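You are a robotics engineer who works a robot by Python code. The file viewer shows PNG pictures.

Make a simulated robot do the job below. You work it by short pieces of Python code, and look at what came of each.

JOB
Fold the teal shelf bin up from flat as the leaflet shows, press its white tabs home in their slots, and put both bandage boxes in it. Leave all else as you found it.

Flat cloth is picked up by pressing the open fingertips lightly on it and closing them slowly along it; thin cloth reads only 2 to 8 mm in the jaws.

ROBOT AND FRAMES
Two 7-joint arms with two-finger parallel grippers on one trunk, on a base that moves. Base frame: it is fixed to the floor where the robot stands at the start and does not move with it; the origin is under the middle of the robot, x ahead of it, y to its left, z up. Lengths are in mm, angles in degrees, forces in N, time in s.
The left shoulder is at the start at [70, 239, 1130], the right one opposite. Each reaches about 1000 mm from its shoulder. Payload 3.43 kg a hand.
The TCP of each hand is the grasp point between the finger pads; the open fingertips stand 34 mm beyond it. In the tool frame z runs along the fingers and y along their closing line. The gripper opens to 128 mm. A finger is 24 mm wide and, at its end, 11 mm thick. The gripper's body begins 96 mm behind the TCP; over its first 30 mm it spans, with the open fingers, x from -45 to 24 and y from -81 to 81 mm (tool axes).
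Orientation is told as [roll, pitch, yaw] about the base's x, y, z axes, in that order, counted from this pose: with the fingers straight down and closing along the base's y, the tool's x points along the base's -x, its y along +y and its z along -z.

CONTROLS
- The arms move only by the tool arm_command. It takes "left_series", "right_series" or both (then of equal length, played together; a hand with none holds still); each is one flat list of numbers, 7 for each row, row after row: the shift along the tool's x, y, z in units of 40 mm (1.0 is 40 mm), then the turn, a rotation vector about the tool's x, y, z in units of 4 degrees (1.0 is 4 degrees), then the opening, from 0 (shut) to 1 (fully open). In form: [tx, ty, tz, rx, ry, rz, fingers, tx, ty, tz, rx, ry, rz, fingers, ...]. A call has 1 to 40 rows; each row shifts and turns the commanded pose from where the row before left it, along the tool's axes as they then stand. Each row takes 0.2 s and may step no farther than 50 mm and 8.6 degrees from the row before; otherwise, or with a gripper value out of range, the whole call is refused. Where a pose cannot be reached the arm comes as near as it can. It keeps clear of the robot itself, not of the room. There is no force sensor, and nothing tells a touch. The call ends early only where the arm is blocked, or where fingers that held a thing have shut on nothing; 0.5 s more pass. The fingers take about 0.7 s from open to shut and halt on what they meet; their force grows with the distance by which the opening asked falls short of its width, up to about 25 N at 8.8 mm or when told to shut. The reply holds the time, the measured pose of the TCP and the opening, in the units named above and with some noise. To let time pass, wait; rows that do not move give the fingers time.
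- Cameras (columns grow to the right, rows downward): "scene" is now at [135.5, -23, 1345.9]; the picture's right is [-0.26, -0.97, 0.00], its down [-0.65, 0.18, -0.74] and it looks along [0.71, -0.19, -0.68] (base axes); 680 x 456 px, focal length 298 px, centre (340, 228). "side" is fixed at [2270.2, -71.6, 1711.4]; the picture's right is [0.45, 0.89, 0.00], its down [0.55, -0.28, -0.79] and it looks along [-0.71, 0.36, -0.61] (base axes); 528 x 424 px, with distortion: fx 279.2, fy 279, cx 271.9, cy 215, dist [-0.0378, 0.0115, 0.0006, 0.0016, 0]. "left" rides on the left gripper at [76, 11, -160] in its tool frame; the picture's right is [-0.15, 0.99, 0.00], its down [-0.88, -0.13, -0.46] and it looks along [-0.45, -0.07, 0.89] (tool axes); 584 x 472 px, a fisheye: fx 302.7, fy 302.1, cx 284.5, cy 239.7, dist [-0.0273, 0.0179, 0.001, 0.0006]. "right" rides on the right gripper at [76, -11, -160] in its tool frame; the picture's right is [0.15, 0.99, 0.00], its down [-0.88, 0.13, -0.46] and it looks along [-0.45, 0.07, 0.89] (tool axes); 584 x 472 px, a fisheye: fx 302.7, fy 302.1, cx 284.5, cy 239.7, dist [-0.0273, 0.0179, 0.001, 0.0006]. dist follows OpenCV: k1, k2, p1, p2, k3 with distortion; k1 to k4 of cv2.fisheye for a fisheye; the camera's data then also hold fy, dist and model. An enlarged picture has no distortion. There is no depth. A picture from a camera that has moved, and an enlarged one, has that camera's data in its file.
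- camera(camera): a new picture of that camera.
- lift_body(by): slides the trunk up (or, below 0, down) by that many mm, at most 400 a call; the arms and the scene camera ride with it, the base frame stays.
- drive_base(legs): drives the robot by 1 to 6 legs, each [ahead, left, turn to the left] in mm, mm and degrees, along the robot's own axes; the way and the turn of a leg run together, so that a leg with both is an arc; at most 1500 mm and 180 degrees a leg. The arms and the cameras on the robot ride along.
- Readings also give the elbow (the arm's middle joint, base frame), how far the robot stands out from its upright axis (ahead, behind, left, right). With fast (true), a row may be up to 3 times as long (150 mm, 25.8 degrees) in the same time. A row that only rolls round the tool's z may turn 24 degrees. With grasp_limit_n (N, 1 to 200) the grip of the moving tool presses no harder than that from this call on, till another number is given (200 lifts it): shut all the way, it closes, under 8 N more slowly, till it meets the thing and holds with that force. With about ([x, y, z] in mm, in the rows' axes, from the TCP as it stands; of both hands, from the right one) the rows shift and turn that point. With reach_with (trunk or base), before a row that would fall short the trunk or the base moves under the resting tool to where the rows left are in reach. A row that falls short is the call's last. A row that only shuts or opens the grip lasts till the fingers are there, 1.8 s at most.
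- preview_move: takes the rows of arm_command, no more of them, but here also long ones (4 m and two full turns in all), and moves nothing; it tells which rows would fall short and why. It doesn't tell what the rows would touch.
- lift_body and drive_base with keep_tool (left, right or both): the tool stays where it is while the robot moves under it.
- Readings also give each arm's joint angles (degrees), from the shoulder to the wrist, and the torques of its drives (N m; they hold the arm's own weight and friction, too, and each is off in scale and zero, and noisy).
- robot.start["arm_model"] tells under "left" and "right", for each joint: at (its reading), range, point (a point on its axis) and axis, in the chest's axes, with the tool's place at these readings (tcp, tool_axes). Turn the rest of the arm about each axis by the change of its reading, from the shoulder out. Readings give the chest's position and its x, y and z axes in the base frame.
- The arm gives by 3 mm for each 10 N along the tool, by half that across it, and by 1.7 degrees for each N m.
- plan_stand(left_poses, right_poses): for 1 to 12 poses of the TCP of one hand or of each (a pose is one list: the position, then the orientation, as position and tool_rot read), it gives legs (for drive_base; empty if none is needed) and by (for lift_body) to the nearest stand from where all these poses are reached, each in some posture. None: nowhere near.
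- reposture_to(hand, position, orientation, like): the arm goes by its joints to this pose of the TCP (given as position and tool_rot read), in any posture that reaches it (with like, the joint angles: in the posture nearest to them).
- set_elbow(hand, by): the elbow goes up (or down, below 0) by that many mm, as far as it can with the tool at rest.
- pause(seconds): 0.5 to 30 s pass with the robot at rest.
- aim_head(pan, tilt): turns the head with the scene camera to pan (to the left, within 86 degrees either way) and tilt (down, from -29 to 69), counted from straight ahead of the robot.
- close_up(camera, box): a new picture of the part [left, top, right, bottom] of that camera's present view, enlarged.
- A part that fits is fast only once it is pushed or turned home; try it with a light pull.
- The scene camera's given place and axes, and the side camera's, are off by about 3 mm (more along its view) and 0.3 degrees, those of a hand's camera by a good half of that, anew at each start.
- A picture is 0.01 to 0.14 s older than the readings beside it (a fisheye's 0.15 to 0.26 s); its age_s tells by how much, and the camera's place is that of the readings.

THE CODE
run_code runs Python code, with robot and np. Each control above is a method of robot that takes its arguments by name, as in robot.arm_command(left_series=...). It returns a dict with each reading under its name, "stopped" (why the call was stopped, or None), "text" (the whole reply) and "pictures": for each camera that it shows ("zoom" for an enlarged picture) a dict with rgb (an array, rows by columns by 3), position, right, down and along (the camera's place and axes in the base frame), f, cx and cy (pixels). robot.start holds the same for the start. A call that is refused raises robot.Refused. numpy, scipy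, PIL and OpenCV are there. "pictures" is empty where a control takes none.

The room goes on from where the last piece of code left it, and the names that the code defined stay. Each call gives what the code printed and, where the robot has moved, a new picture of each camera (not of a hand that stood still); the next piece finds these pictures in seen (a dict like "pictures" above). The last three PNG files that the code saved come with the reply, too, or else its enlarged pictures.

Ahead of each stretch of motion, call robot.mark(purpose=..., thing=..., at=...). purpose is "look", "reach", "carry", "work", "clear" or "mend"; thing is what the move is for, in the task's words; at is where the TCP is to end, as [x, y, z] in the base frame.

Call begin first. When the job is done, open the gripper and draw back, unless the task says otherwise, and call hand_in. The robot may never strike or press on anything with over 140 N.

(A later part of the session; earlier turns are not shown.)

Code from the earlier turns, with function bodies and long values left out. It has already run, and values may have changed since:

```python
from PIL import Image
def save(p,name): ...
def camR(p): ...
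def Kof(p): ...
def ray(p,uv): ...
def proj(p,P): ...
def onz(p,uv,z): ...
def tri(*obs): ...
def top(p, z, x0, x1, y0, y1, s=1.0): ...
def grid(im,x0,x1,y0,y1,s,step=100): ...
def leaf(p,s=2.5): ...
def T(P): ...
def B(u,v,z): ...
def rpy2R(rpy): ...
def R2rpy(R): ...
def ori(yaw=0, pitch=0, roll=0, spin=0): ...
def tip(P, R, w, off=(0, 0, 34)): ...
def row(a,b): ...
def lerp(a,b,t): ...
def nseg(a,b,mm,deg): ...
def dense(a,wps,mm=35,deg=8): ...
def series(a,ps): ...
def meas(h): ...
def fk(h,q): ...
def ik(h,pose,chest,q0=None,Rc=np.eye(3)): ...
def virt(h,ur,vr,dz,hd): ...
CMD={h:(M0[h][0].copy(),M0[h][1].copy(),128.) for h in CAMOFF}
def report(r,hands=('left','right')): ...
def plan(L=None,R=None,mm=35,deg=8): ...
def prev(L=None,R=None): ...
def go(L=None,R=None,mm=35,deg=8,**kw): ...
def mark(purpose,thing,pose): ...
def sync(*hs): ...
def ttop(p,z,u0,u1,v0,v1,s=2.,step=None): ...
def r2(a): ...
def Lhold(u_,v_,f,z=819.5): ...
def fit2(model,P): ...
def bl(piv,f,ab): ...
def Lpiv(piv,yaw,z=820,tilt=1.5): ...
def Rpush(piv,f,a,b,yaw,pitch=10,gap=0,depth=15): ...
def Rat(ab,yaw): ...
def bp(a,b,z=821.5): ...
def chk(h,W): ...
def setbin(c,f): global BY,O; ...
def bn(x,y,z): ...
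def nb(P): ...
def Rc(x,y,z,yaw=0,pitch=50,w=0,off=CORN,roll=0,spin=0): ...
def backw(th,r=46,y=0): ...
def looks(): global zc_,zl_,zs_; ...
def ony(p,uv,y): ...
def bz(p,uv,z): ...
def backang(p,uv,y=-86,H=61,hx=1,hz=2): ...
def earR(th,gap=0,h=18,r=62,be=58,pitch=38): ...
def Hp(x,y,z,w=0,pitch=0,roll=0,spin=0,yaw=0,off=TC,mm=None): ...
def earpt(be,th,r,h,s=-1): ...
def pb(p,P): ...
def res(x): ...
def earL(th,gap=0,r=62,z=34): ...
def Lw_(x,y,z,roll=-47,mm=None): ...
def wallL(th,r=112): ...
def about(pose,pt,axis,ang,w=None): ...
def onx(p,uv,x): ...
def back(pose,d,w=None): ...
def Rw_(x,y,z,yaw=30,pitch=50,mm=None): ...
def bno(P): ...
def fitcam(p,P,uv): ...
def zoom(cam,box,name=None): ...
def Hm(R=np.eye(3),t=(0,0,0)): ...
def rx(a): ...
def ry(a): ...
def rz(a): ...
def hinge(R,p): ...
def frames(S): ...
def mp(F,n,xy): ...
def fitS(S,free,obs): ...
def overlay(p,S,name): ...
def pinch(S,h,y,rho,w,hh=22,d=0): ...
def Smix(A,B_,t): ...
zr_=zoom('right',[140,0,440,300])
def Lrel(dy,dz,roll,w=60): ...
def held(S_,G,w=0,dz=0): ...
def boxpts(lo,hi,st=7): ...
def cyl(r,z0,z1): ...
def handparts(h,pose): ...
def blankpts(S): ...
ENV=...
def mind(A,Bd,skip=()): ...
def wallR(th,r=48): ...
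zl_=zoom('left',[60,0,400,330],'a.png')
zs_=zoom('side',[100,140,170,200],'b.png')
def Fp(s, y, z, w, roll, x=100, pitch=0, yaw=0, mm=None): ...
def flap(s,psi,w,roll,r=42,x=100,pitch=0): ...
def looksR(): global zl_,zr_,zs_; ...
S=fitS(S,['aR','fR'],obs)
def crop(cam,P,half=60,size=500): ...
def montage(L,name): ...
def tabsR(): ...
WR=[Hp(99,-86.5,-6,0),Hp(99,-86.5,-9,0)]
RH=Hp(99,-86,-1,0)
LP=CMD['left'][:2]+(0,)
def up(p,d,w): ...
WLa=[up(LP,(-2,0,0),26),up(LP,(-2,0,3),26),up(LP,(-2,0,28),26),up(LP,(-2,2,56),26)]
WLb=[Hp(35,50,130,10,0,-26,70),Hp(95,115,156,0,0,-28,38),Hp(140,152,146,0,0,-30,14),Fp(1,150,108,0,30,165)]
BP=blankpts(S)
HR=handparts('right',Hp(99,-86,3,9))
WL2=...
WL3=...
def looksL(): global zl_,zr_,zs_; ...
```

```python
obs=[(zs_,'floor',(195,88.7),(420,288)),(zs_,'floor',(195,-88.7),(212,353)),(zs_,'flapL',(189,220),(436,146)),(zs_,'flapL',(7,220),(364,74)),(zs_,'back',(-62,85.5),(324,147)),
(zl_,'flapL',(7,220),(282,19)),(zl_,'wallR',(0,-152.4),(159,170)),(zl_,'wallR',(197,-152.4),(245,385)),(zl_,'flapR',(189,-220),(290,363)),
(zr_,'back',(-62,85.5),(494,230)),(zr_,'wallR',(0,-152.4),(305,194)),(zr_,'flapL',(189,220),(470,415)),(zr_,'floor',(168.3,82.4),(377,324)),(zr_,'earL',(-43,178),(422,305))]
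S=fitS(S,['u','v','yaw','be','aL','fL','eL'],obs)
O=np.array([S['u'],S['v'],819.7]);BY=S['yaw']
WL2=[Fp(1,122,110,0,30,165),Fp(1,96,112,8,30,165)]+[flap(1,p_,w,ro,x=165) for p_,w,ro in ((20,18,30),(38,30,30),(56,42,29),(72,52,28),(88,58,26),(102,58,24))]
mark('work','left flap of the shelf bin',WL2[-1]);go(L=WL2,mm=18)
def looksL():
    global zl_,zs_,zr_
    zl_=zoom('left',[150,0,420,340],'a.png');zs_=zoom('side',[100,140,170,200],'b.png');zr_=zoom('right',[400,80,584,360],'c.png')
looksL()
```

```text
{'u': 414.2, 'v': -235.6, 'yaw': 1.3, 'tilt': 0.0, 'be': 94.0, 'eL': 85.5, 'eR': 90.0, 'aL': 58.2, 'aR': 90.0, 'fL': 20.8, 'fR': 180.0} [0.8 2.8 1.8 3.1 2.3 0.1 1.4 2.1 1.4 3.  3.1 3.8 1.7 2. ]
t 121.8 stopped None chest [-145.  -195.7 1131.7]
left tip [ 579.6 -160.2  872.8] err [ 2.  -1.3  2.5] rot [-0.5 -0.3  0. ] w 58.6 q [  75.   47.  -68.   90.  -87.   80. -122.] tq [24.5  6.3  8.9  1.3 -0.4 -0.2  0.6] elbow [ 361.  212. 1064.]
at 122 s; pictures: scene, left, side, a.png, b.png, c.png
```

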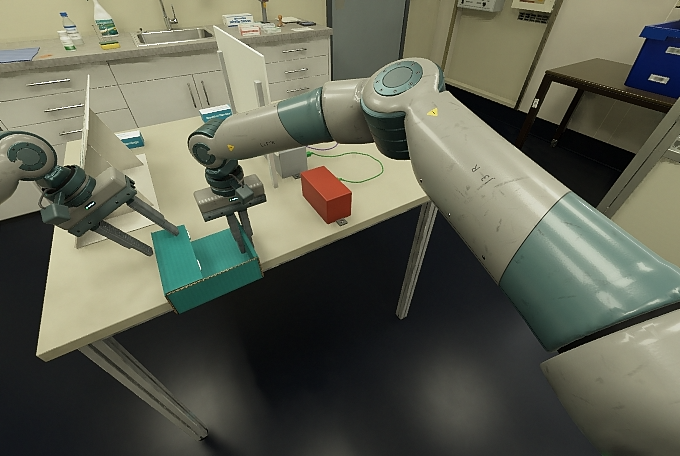

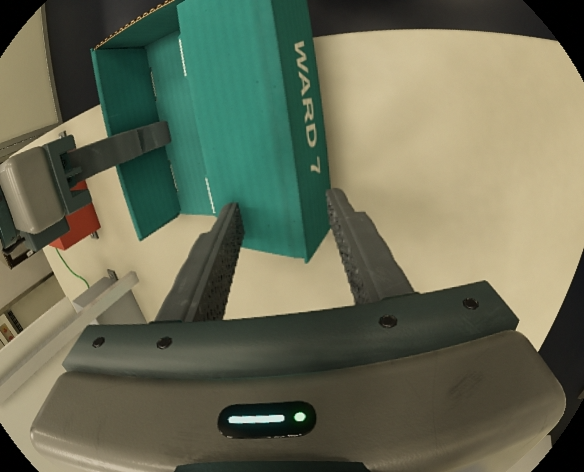

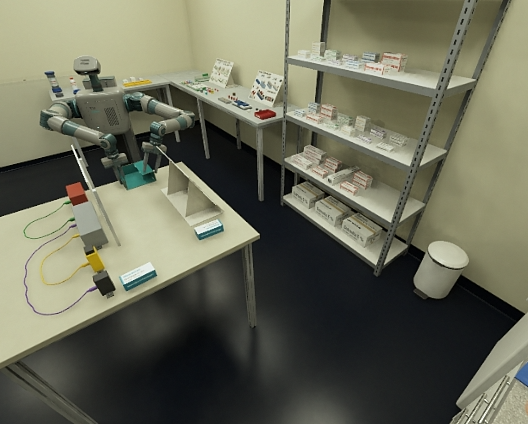

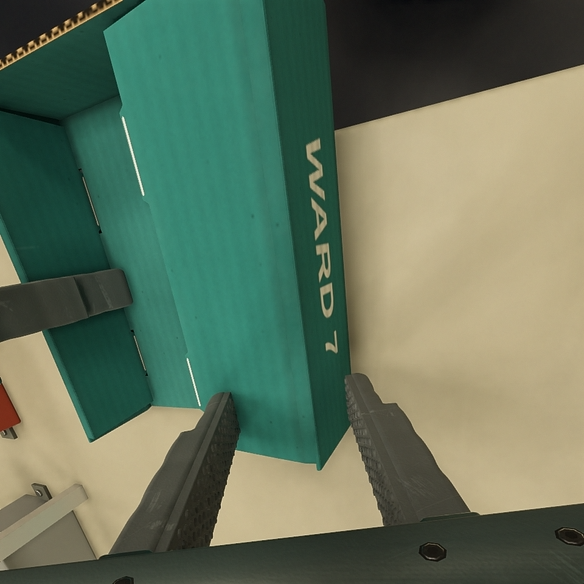

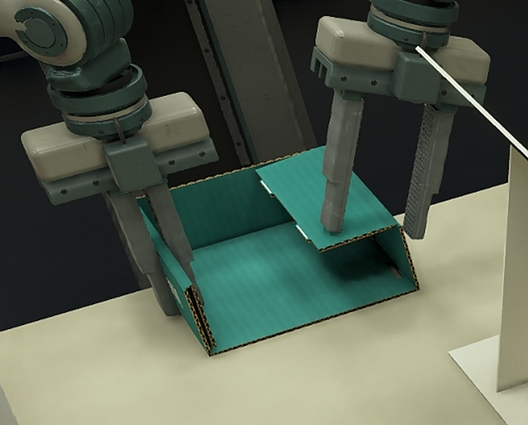

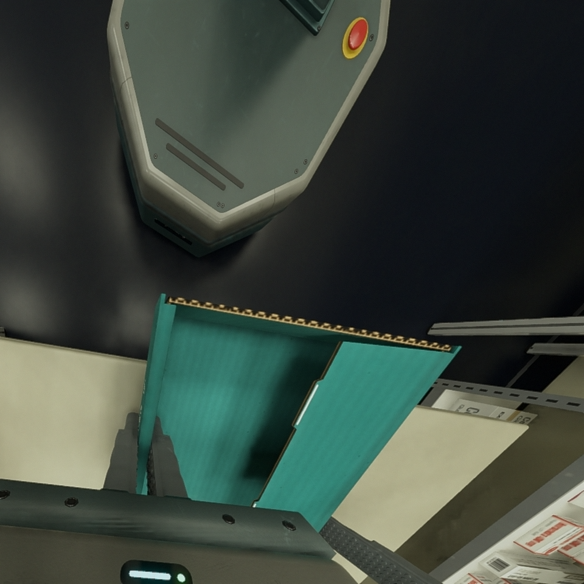

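```python
WL3=[flap(1,p_,w,ro,r=r_,x=165+1.5*i) for i,(p_,w,ro,r_) in enumerate(((113,55,20,42),(124,50,15,43),(135,45,10,45),(145,41,5,48),(152,37,2,52)))]+[Hp(174,74,10,37)]
go(L=WL3,mm=14)
looksL()
```

```text
t 123.6 stopped None chest [-145.2 -195.7 1131.8]
left tip [ 589.8 -160.5  831.9] err [ 3.4 -2.5  2.2] rot [-0.5  0.1 -0. ] w 37.9 q [  81.   35.  -79.   81.  -98.   94. -117.] tq [26.4  3.5  8.3  1.1 -0.3 -0.5  0.5] elbow [ 398.  125. 1083.]
at 124 s; pictures: scene, left, side, a.png, b.png, c.png
```

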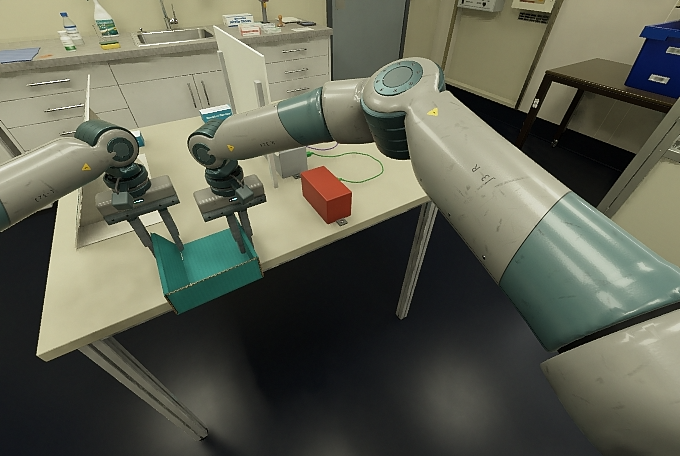

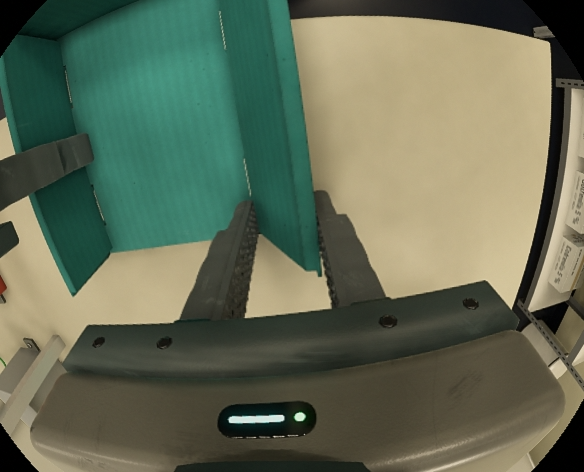

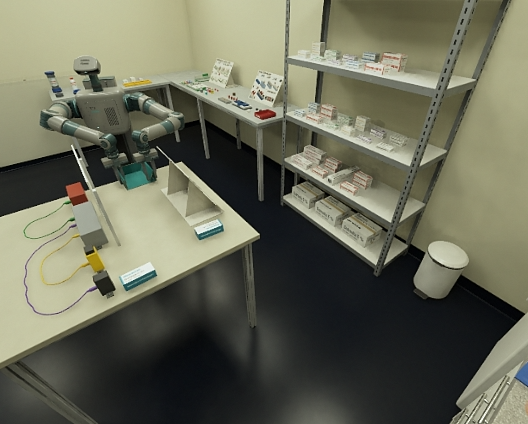

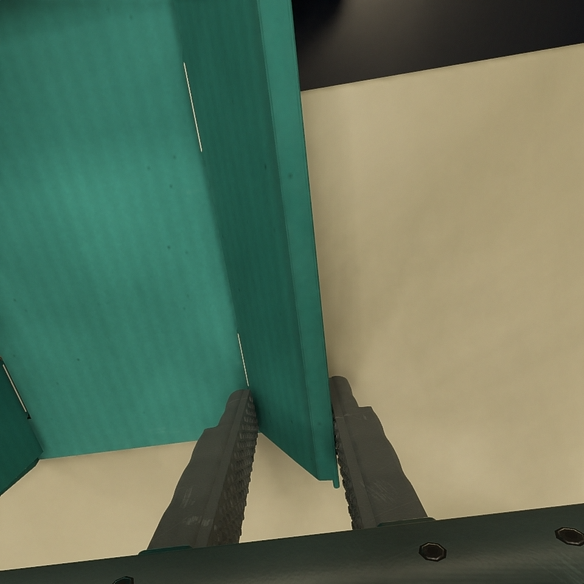

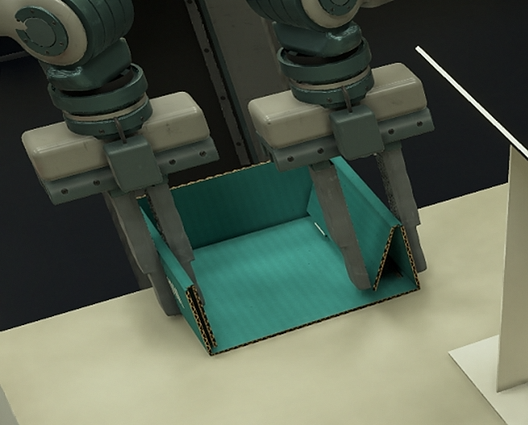

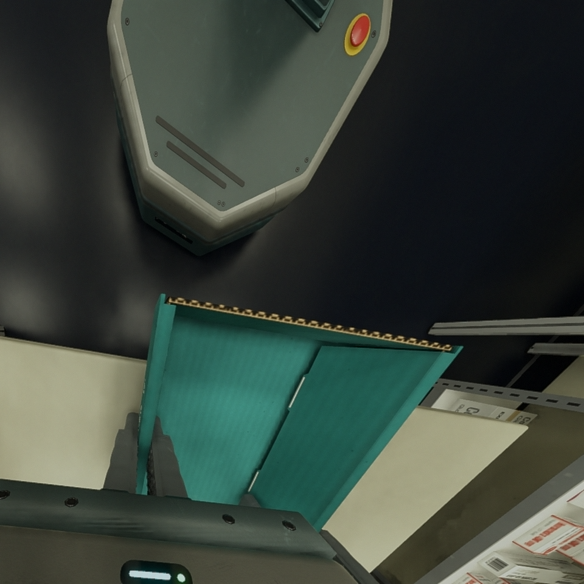

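```python
WL=[Hp(173,76,7,35),Hp(173,80,7,28,0,-0.5),Hp(173,82,7.5,20,0,-2),Hp(173,84,8,12,0,-4),Hp(173,85.5,8,0,0,-4),Hp(173,86,8,0,0,-3.5),Hp(173,86.5,8,0,0,-2),Hp(173,87,7.5,0,0,0)]
mark('work','white tabs of the left flap',WL[-1]);go(L=WL,mm=14)
def tabsL():
    montage([('right',(47,81,4),21),('right',(150,81,4),22)],'a.png');montage([('side',(195,85,58),16),('side',(195,85,8),16)],'b.png');zoom('side',[100,140,170,200],'c.png')
tabsL()
```

```text
t 126.4 stopped None chest [-145.5 -195.8 1131.8]
left tip [ 588.  -145.5  831.8] err [ 2.6 -0.7  4.6] rot [-0.  -0.4  0.1] w 8.4 q [  81.   37.  -79.   83.  -98.   94. -117.] tq [24.4  4.5  7.8  0.5  0.3 -0.5  0.3] elbow [ 394.  136. 1083.]
at 126 s; pictures: scene, left, side, a.png, b.png, c.png
```

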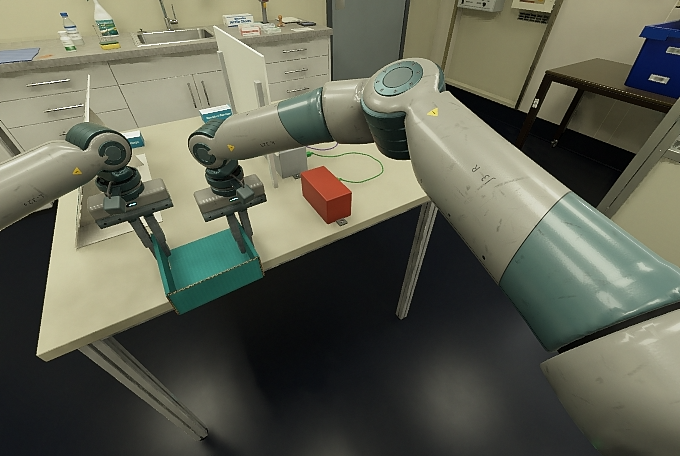

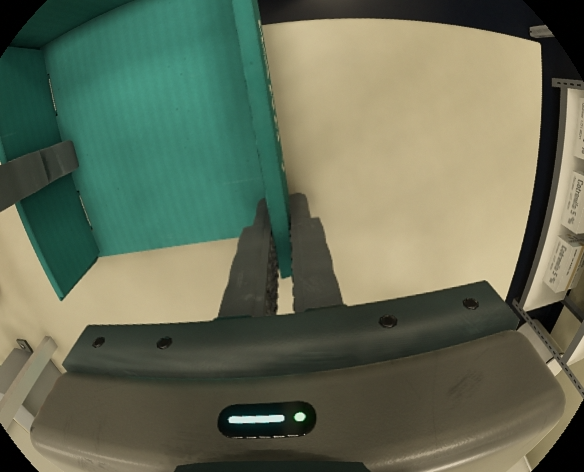

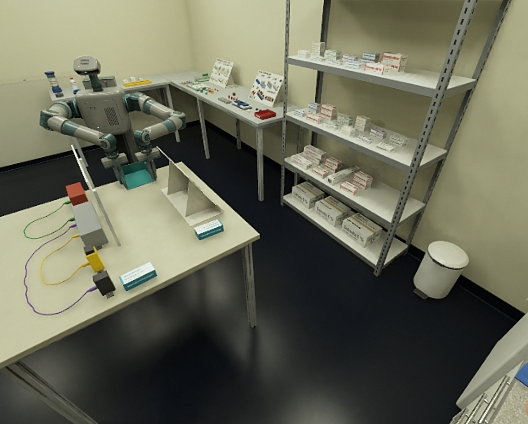

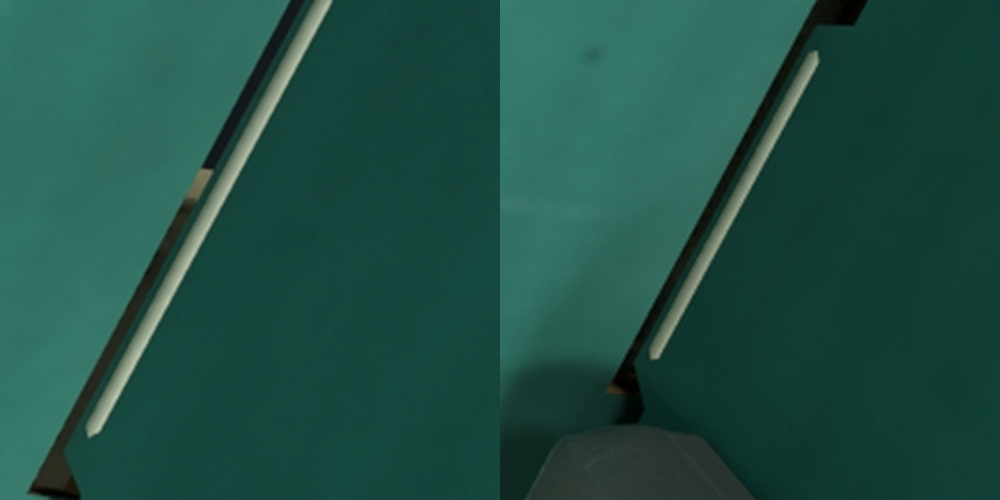

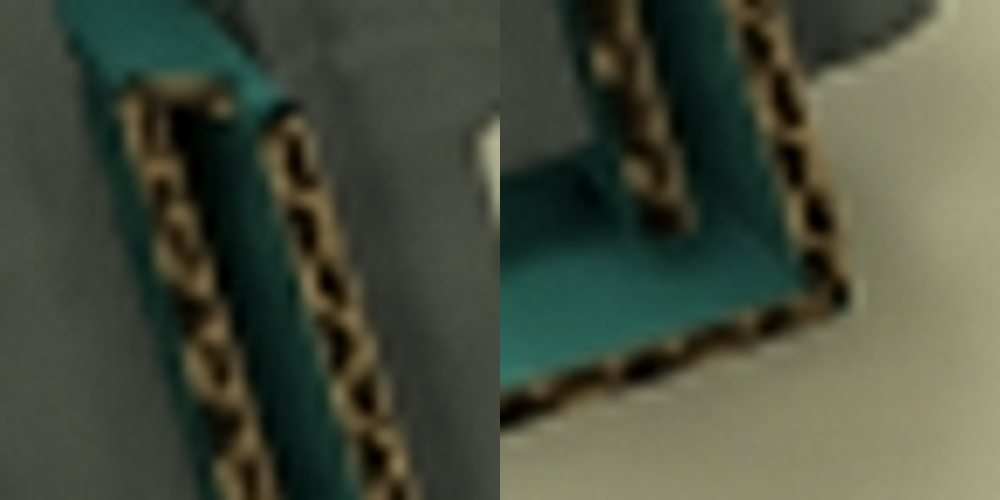

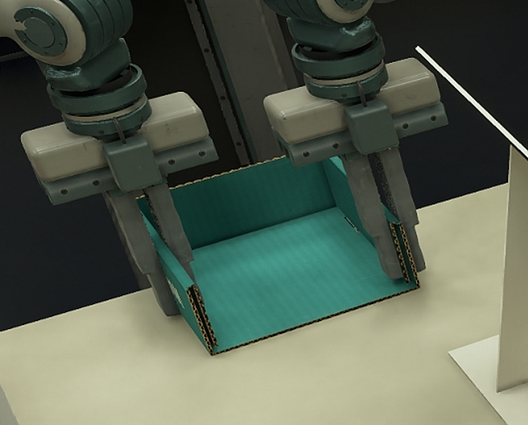

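```python
WL=[Hp(173,87,z_,0) for z_ in (7,4,1,-2,-5)]
mark('work','white tabs of the left flap',WL[-1]);go(L=WL,mm=14,grasp_limit_n=12)
tabsL()
```

```text
t 127.8 stopped None chest [-146.6 -195.9 1131.4]
left tip [ 587.4 -146.4  821.9] err [ 1.9 -1.4  7.2] rot [-0.3 -0.5  0. ] w 9.4 q [  80.   37.  -79.   83.  -98.   93. -117.] tq [18.6  3.3  3.9  1.  -0.1 -0.9  0.3] elbow [ 393.  134. 1078.]
at 128 s; pictures: scene, left, side, a.png, b.png, c.png
```

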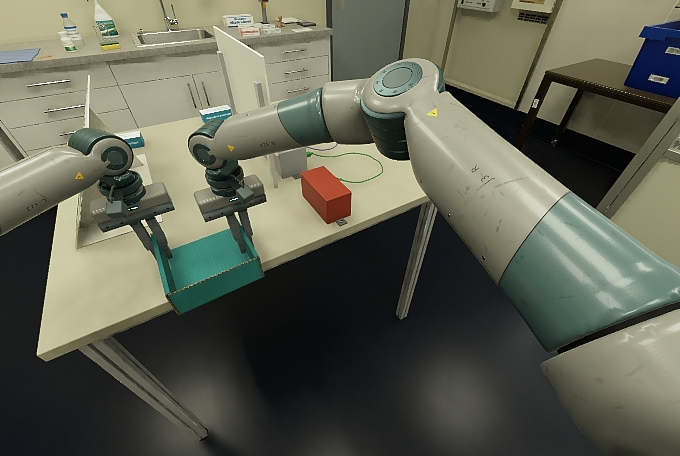

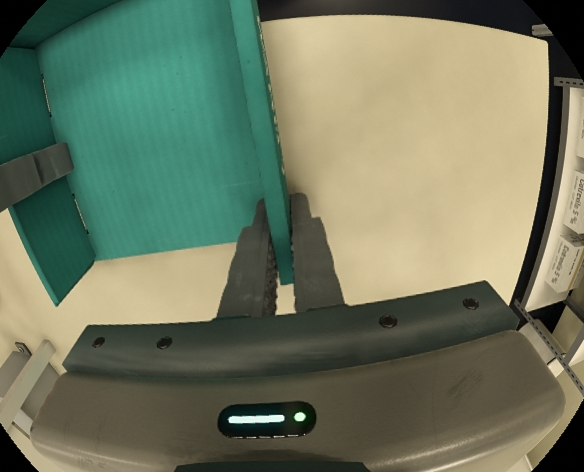

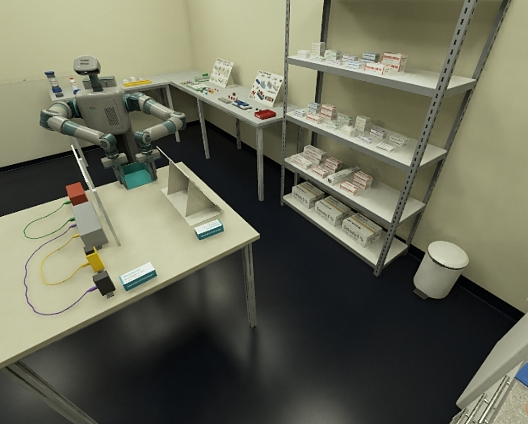

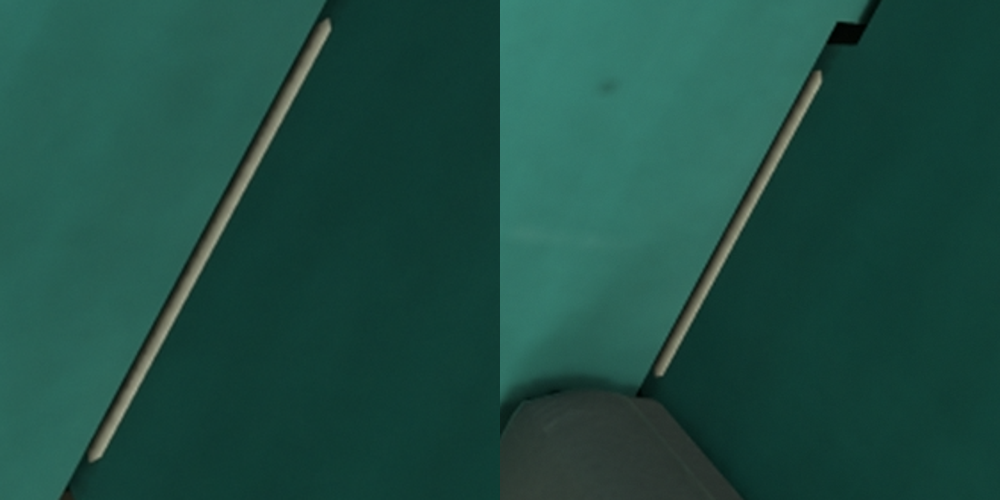

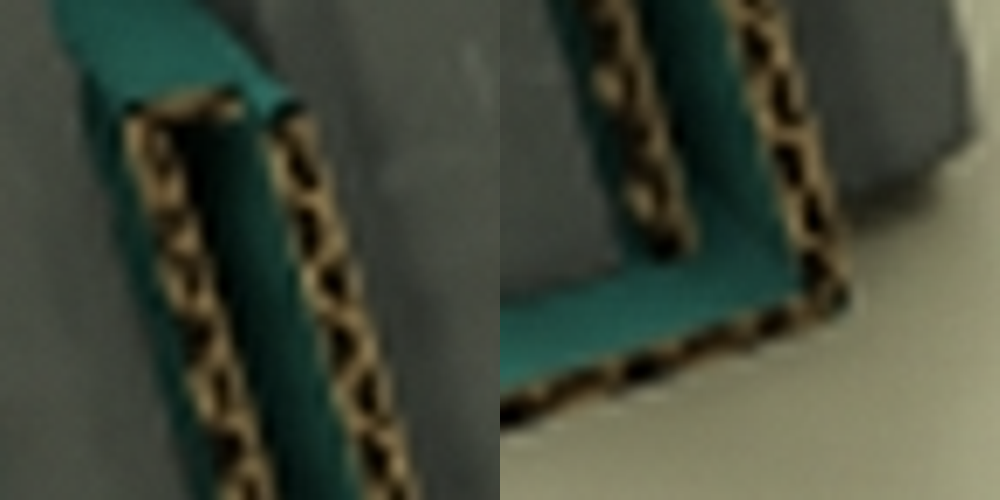

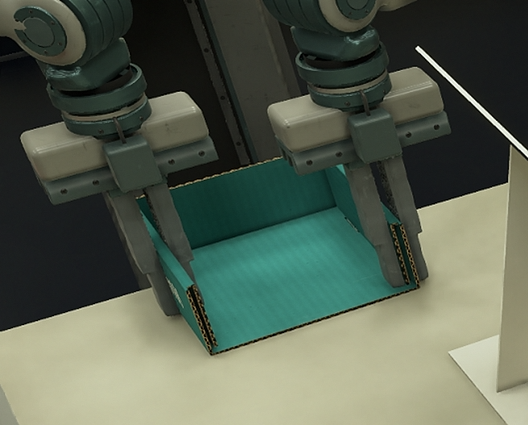

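```python
RH=CMD['right']
WL=[Hp(173,86.5,3,0),Hp(173,86.5,4,26),Hp(173,86.5,8,26),Hp(173,86.5,32,26),Hp(173,86.5,58,26),Hp(175,86,82,26)]
WR=[up(RH,(0,0,2),0)]+[up(RH,(0,0,3),0)]*5
mark('clear','left wall of the shelf bin',WL[-1]);go(L=WL,R=WR,mm=30,grasp_limit_n=200)
montage([('right',(47,81,4),21),('right',(150,81,4),22)],'a.png')
O=O+[72,0,0]
WL=[Hp(145,85,80,0,0,2)];WR=[up(RH,(72,0,3),0)]
if prev(L=WL+[Hp(145,85,56,0,0,2)],R=WR):
    mark('carry','teal shelf bin',WR[-1]);go(L=WL,R=WR,mm=18)
zl_=zoom('left',[150,0,420,340],'b.png');zs_=zoom('side',[105,145,175,205],'c.png')
```

```text
t 129.5 stopped None chest [-144.  -195.4 1131.3]
left tip [ 587.4 -147.   901.1] err [ 0.1 -1.1 -0.6] rot [-0.4 -0.2 -0. ] w 26.4 q [  87.   36.  -77.   83.  -94.  100. -117.] tq [28.7  2.9  9.8  0.8 -0.1 -0.2  0.4] elbow [ 397.  130. 1119.]
right tip [ 516.7 -318.1  823.1] err [-1.8  0.8  1.4] rot [ 0.2 -0.   0.2] w 8.5 q [ 100.   -1. -115.   68.  -70.   71. -134.] tq [26.1  0.9  8.6 -1.9  0.1  0.3 -0.1] elbow [ 269. -532. 1196.]
preview: every row is in reach
t 131.0 stopped None chest [-143.5 -195.3 1131.3]
left tip [ 629.8 -148.8  901. ] err [ 0.5 -1.2  1.3] rot [-0.3 -0.1 -0.1] w 0.0 q [  88.   31.  -79.   71.  -96.  100. -124.] tq [30.2  3.7  9.3  0.6 -0.2 -0.3  0.4] elbow [ 405.   99. 1121.]
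right tip [ 588.7 -317.3  822.7] err [-1.7  1.6  1. ] rot [0.2 0.  0.2] w 8.5 q [  94.  -10. -113.   39.  -68.   79. -151.] tq [28.5  1.   6.8 -2.1 -0.2 -0.2  0. ] elbow [ 282. -456. 1150.]
at 131 s; pictures: scene, right, left, side, a.png, b.png, c.png
```

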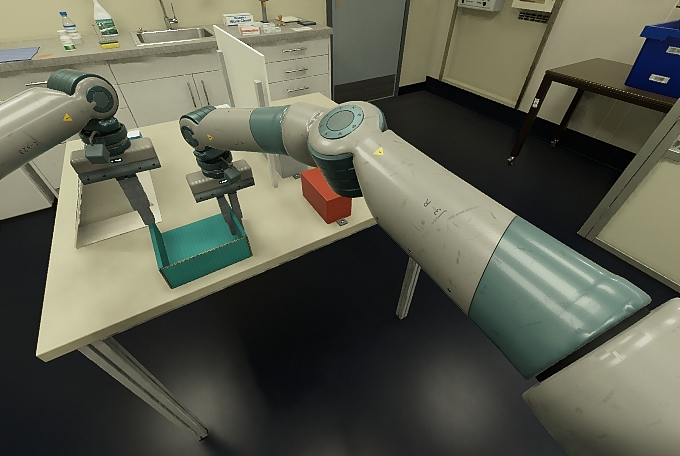

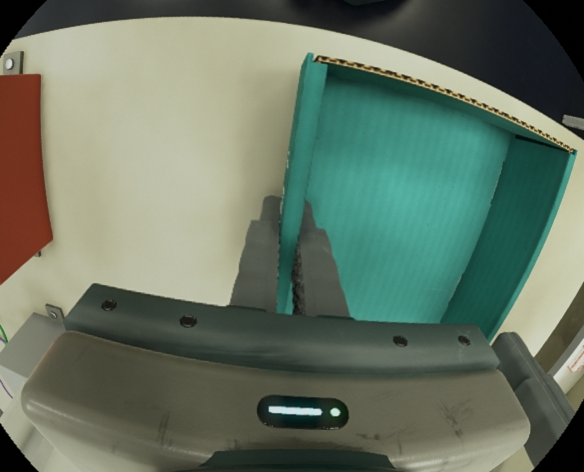

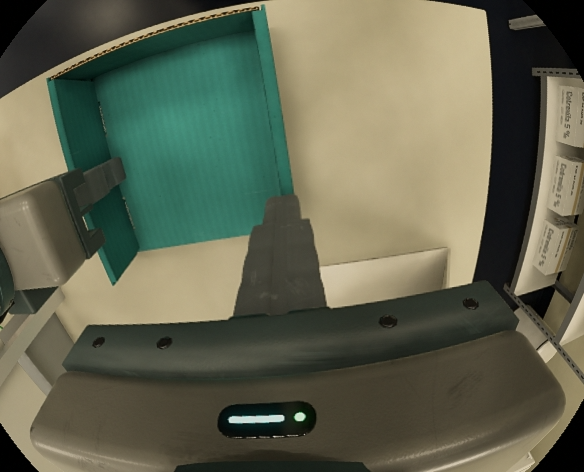

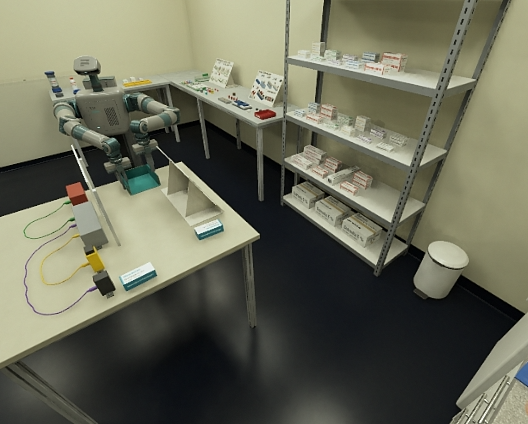

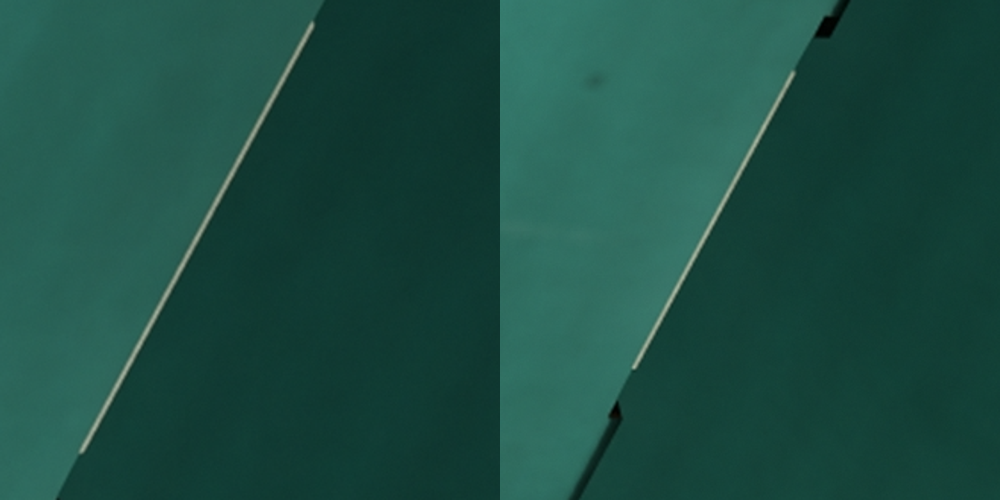

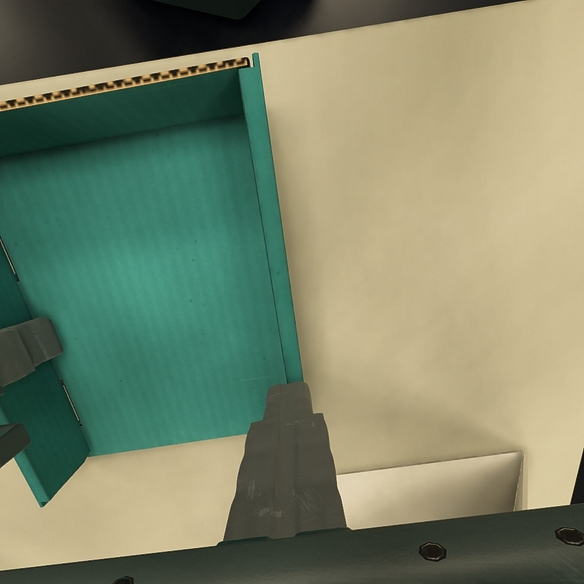

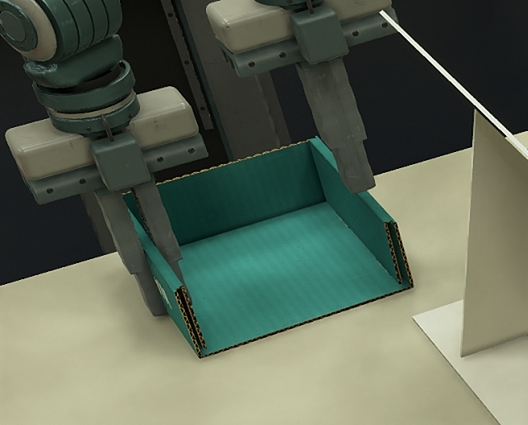

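```python
Pr=bz(zl_,[(292,372),(249,80),(256,54)],66.7);print(Pr)
montage([('right',(47,81,4),21),('side',(195,85,58),16)],'c.png')
yl=float(Pr[0,1])
WL=[Hp(143,yl,69,0,0,2,mm=12),Hp(143,yl,56,0,0,2,mm=4.5)]
mark('work','white tabs of the left flap',WL[-1]);go(L=WL)
montage([('right',(47,81,4),21),('side',(195,85,58),16)],'a.png')
montage([('left',(47,-81,4),21),('side',(193,-85,58),16)],'b.png')
```

```text
[[132.8  86.4  66.7]
 [  7.7  87.   66.7]
 [  0.2  91.4  66.7]]
t 132.1 stopped None chest [-144.6 -195.5 1131.2]
left tip [ 628.7 -150.1  886.7] err [ 1.4 -3.7 11. ] rot [-0.6 -0.2 -0.3] w 0.0 q [  87.   32.  -79.   71.  -97.   99. -124.] tq [18.8  4.   4.3 -1.5 -0.8 -0.6  0.4] elbow [ 406.   97. 1118.]
at 132 s; pictures: scene, left, side, c.png, a.png, b.png
```

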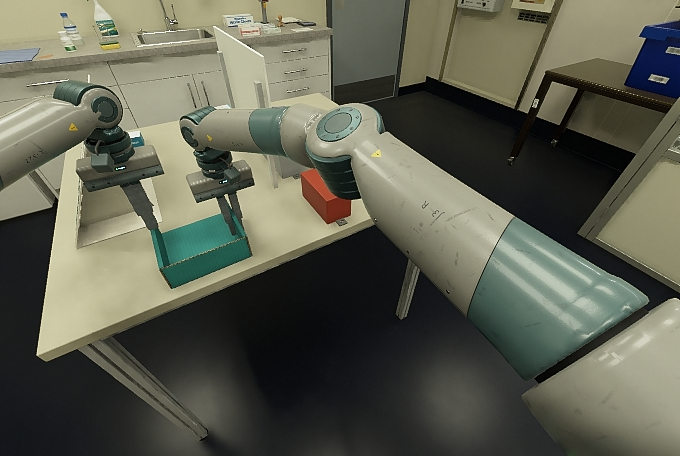

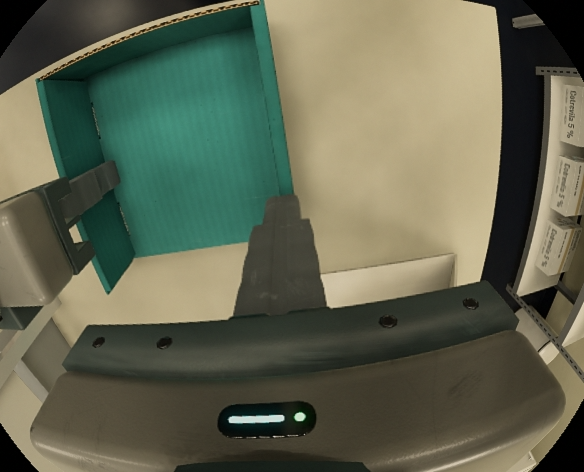

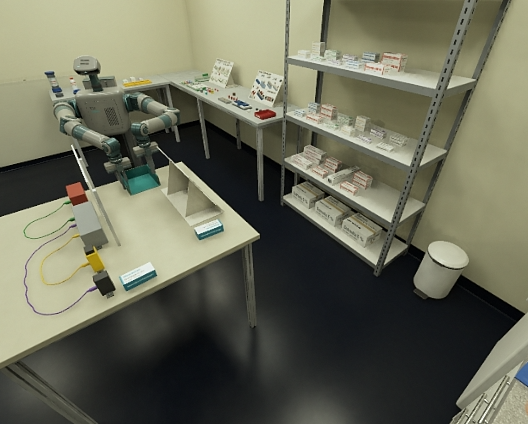

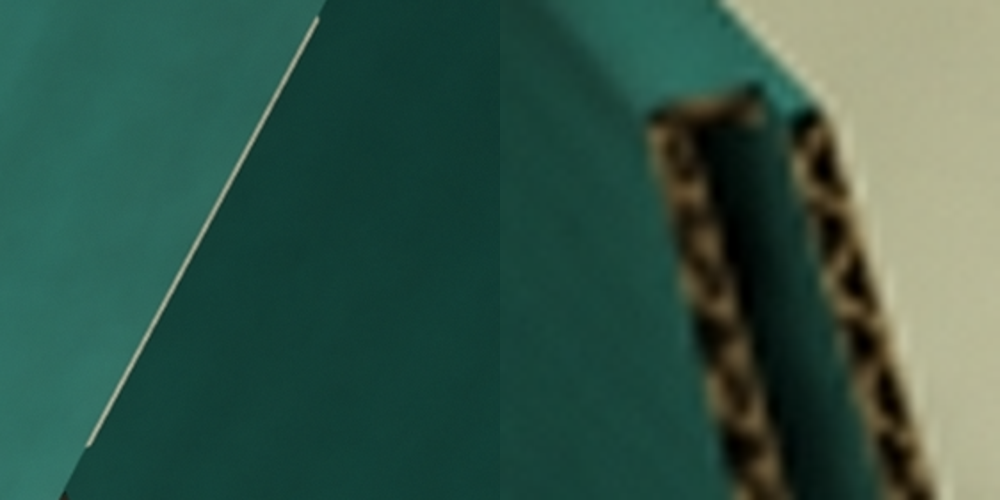

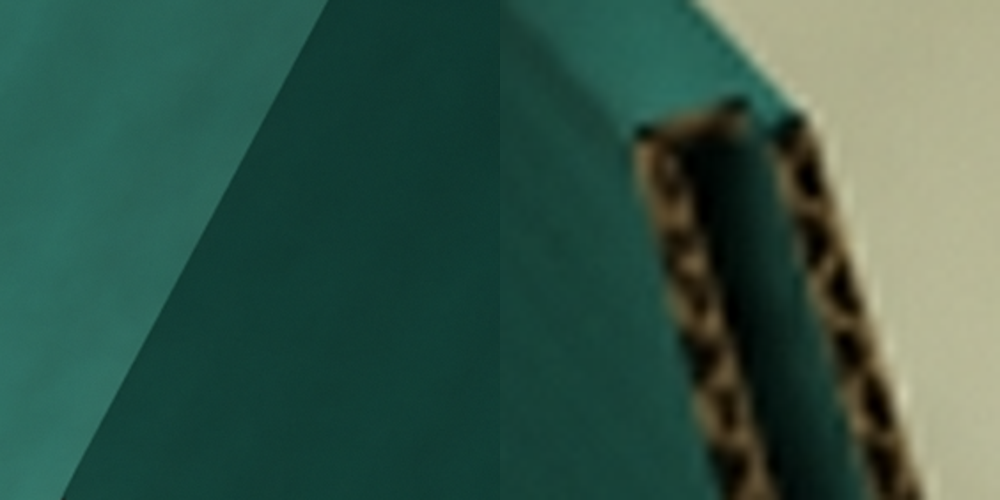

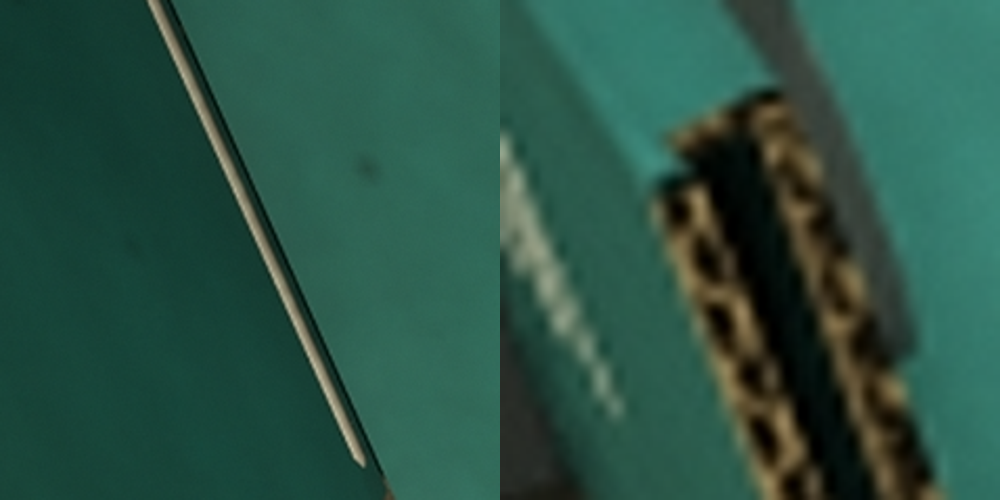

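```python
RH=CMD['right']
WL=[Hp(143,yl,63,0,0,2)];WR=[up(RH,(0,0,3),24),up(RH,(0,0,5),24)]
mark('clear','right wall of the shelf bin',WR[-1]);go(L=WL,R=WR)
montage([('right',(47,81,4),21),('side',(195,85,58),16)],'a.png')
montage([('left',(47,-81,4),21),('side',(193,-85,58),16)],'b.png');zr_=zoom('right',[200,20,420,300],'c.png')
```

```text
t 134.1 stopped None chest [-143.7 -196.1 1131.2]
left tip [ 629.7 -149.   886.3] err [ 2.4 -2.7  3.7] rot [-0.4 -0.1 -0.2] w 0.0 q [  87.   32.  -79.   71.  -97.   99. -124.] tq [27.   2.7  7.8  0.8 -0.4 -0.6  0.4] elbow [ 406.   97. 1118.]
right tip [ 587.4 -319.   827.2] err [-2.9  0.   0.5] rot [0.1 0.1 0.1] w 23.8 q [  95.  -10. -113.   39.  -68.   79. -151.] tq [30.9  1.3  7.5 -1.8  0.1 -0.1  0. ] elbow [ 279. -459. 1152.]
at 134 s; pictures: scene, right, side, a.png, b.png, c.png
```

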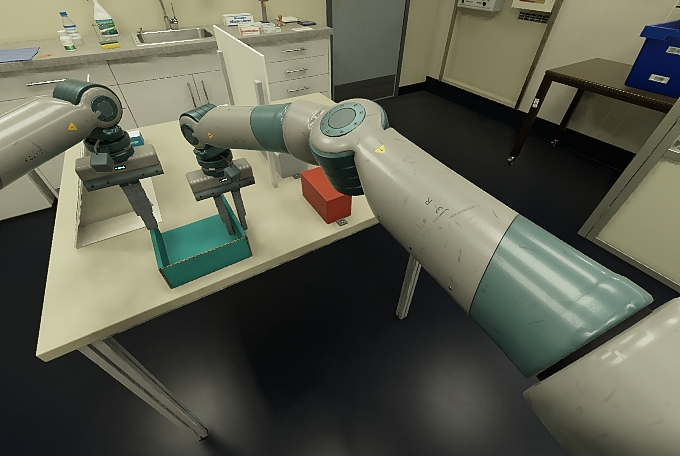

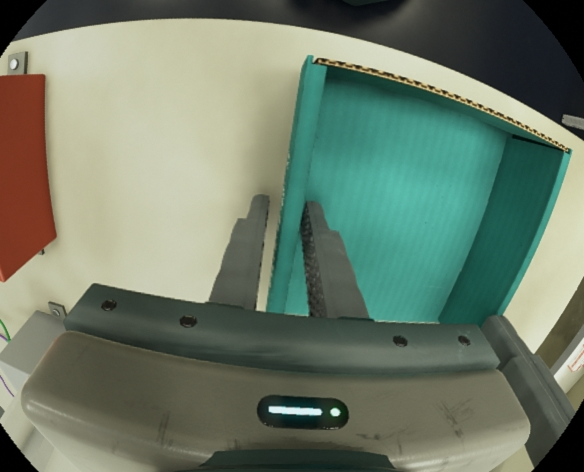

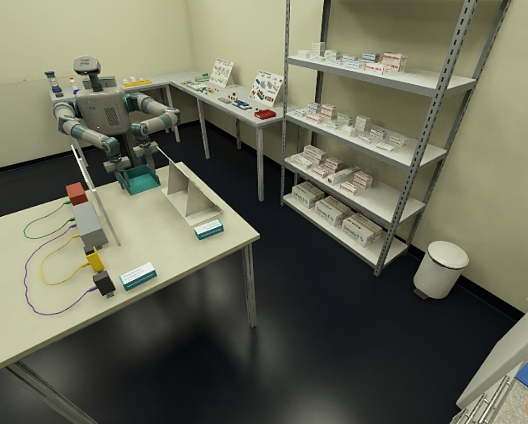

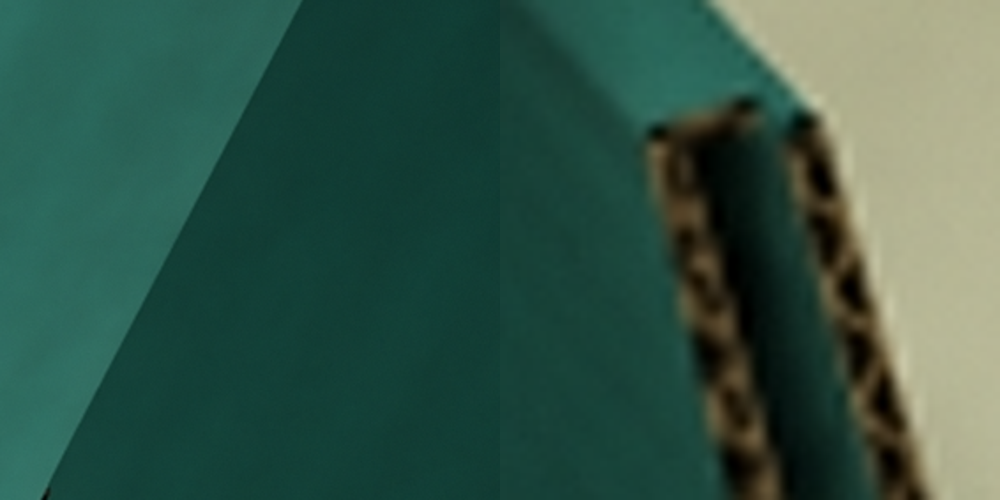

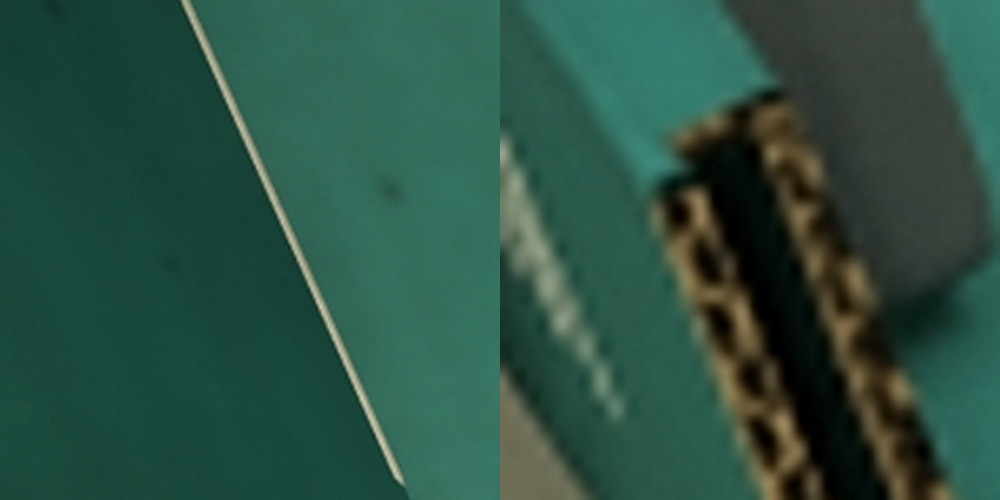

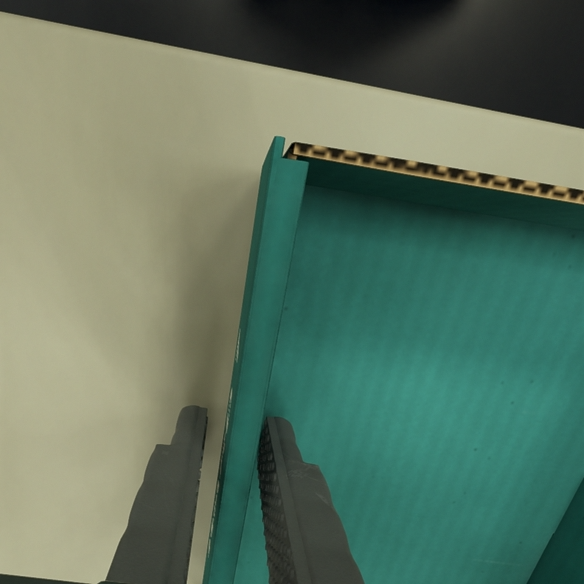

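```python
Pr=bz(zr_,[(296,162),(228,560)],66.7);print(Pr)
yr=float(np.interp(70,Pr[:,0],Pr[:,1]))
R0_=CMD['right']
WR=[up(R0_,(-8,0,25),24),up(R0_,(-18,0,50),24),Hp(72,yr,76,24,0,0),Hp(70,yr,76,0,0,-1.5),Hp(70,yr,70,0,0,-1.5,mm=12),Hp(70,yr,55,0,0,-1.5,mm=4)]
HL=handparts('left',CMD['left']);print([mind(handparts('right',w),HL)[0] for w in WR])
if prev(R=WR):
    mark('work','white tabs of the right flap',WR[-1]);go(R=WR)
montage([('left',(47,-81,4),21),('side',(193,-85,58),16)],'b.png');zr_=zoom('right',[200,20,420,300],'c.png')
```

```text
[[  5.  -84.4  66.7]
 [120.5 -84.5  66.7]]
[(17, 'body', 'body'), (18, 'body', 'body'), (26, 'body', 'body'), (25, 'body', 'body'), (25, 'body', 'body'), (25, 'body', 'body')]
preview: every row is in reach
t 136.3 stopped None chest [-145.3 -196.  1130.6]
right tip [ 555.3 -317.8  886. ] err [-2.8  0.6 11.3] rot [ 0.1 -0.2  0.1] w 0.2 q [ 102.   -5. -111.   54.  -68.   80. -143.] tq [17.4  0.7  3.9 -0.5 -0.4 -0.7 -0.1] elbow [ 272. -497. 1208.]
at 136 s; pictures: scene, right, side, b.png, c.png
```

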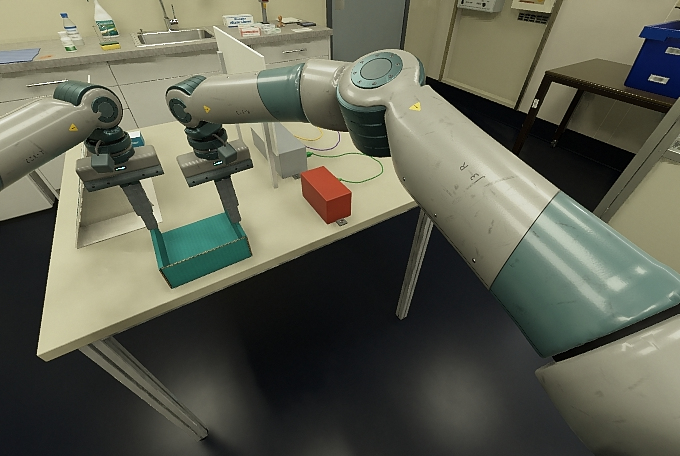

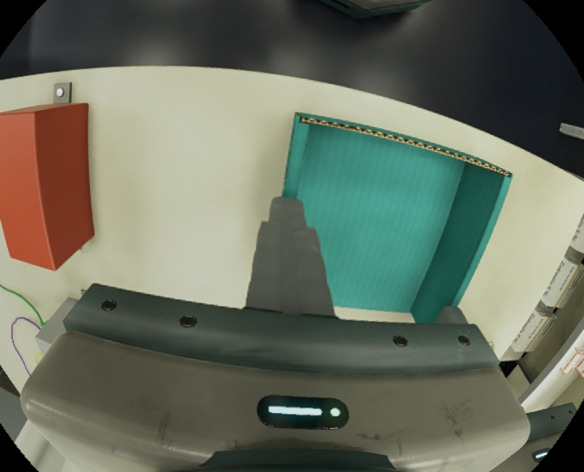

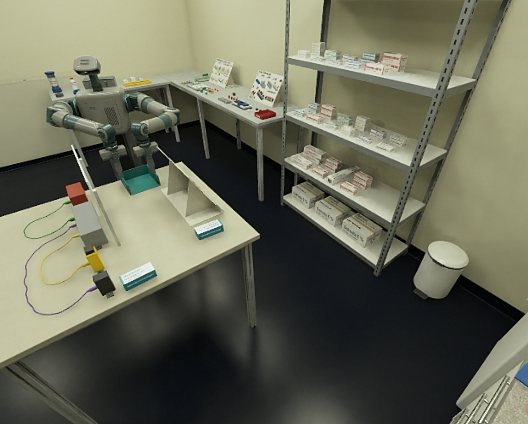

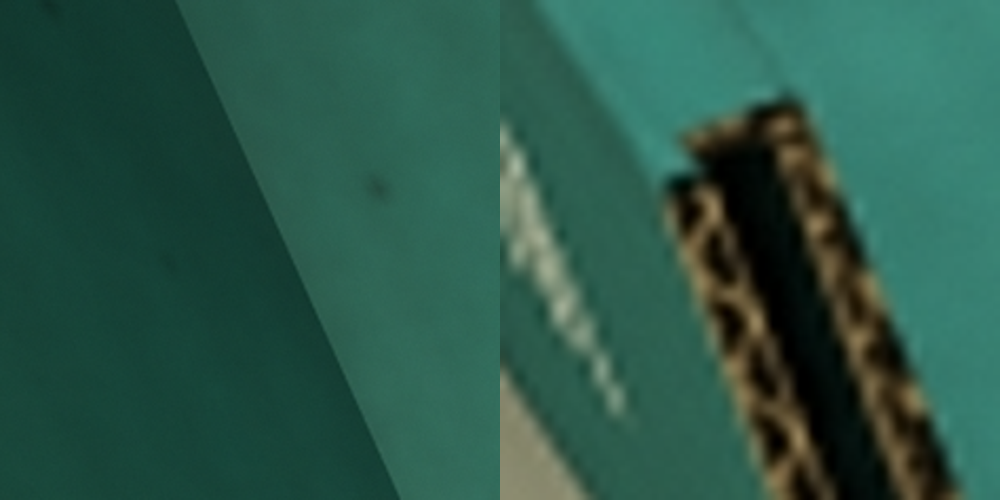

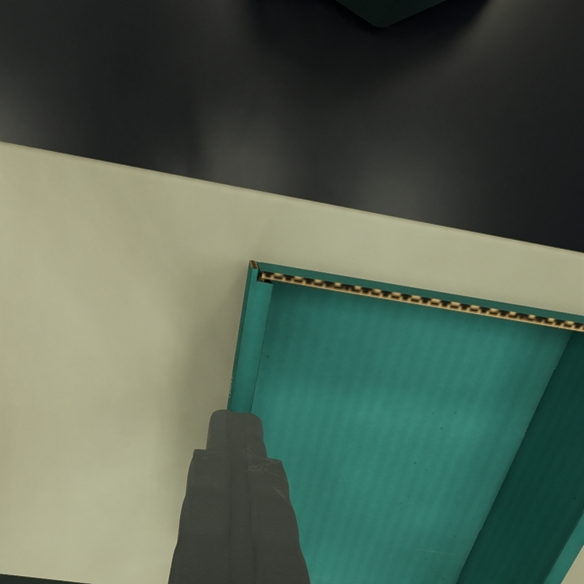

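```python
WL=[up(CMD['left'],(0,0,12),0),Hp(135,92,100,20)];WR=[up(CMD['right'],(0,0,20),0),Hp(66,-92,100,20)]
mark('clear','teal shelf bin',WR[-1]);go(L=WL,R=WR,mm=25)
def tabs4():
    Image.fromarray(np.vstack([np.hstack([crop(c_,(x,y,4),24,400) for x in (47,150)]) for c_,y in (('right',81),('left',-81))])).save('a.png')
    Image.fromarray(np.vstack([np.hstack([crop('side',(194,y,z_),16,400) for y in (-85,85)]) for z_ in (58,8)])).save('b.png')
tabs4();zoom('side',[105,150,175,205],'c.png')
```

```text
t 138.0 stopped None chest [-144.  -196.8 1131.1]
left tip [ 620.4 -143.2  919.6] err [ 1.3 -2.3 -0.1] rot [-0.4 -0.1 -0.1] w 19.6 q [  89.   34.  -77.   75.  -94.  101. -122.] tq [29.7  2.2 10.5  1.2  0.  -0.2  0.3] elbow [ 404.  116. 1129.]
right tip [ 553.5 -326.9  917.3] err [-0.8 -0.8 -2.4] rot [-0.1 -0.1  0.2] w 19.9 q [ 105.   -3. -111.   56.  -66.   81. -143.] tq [29.1  1.8  9.  -2.2  0.1  0.  -0. ] elbow [ 264. -509. 1231.]
at 138 s; pictures: scene, right, left, side, a.png, b.png, c.png
```

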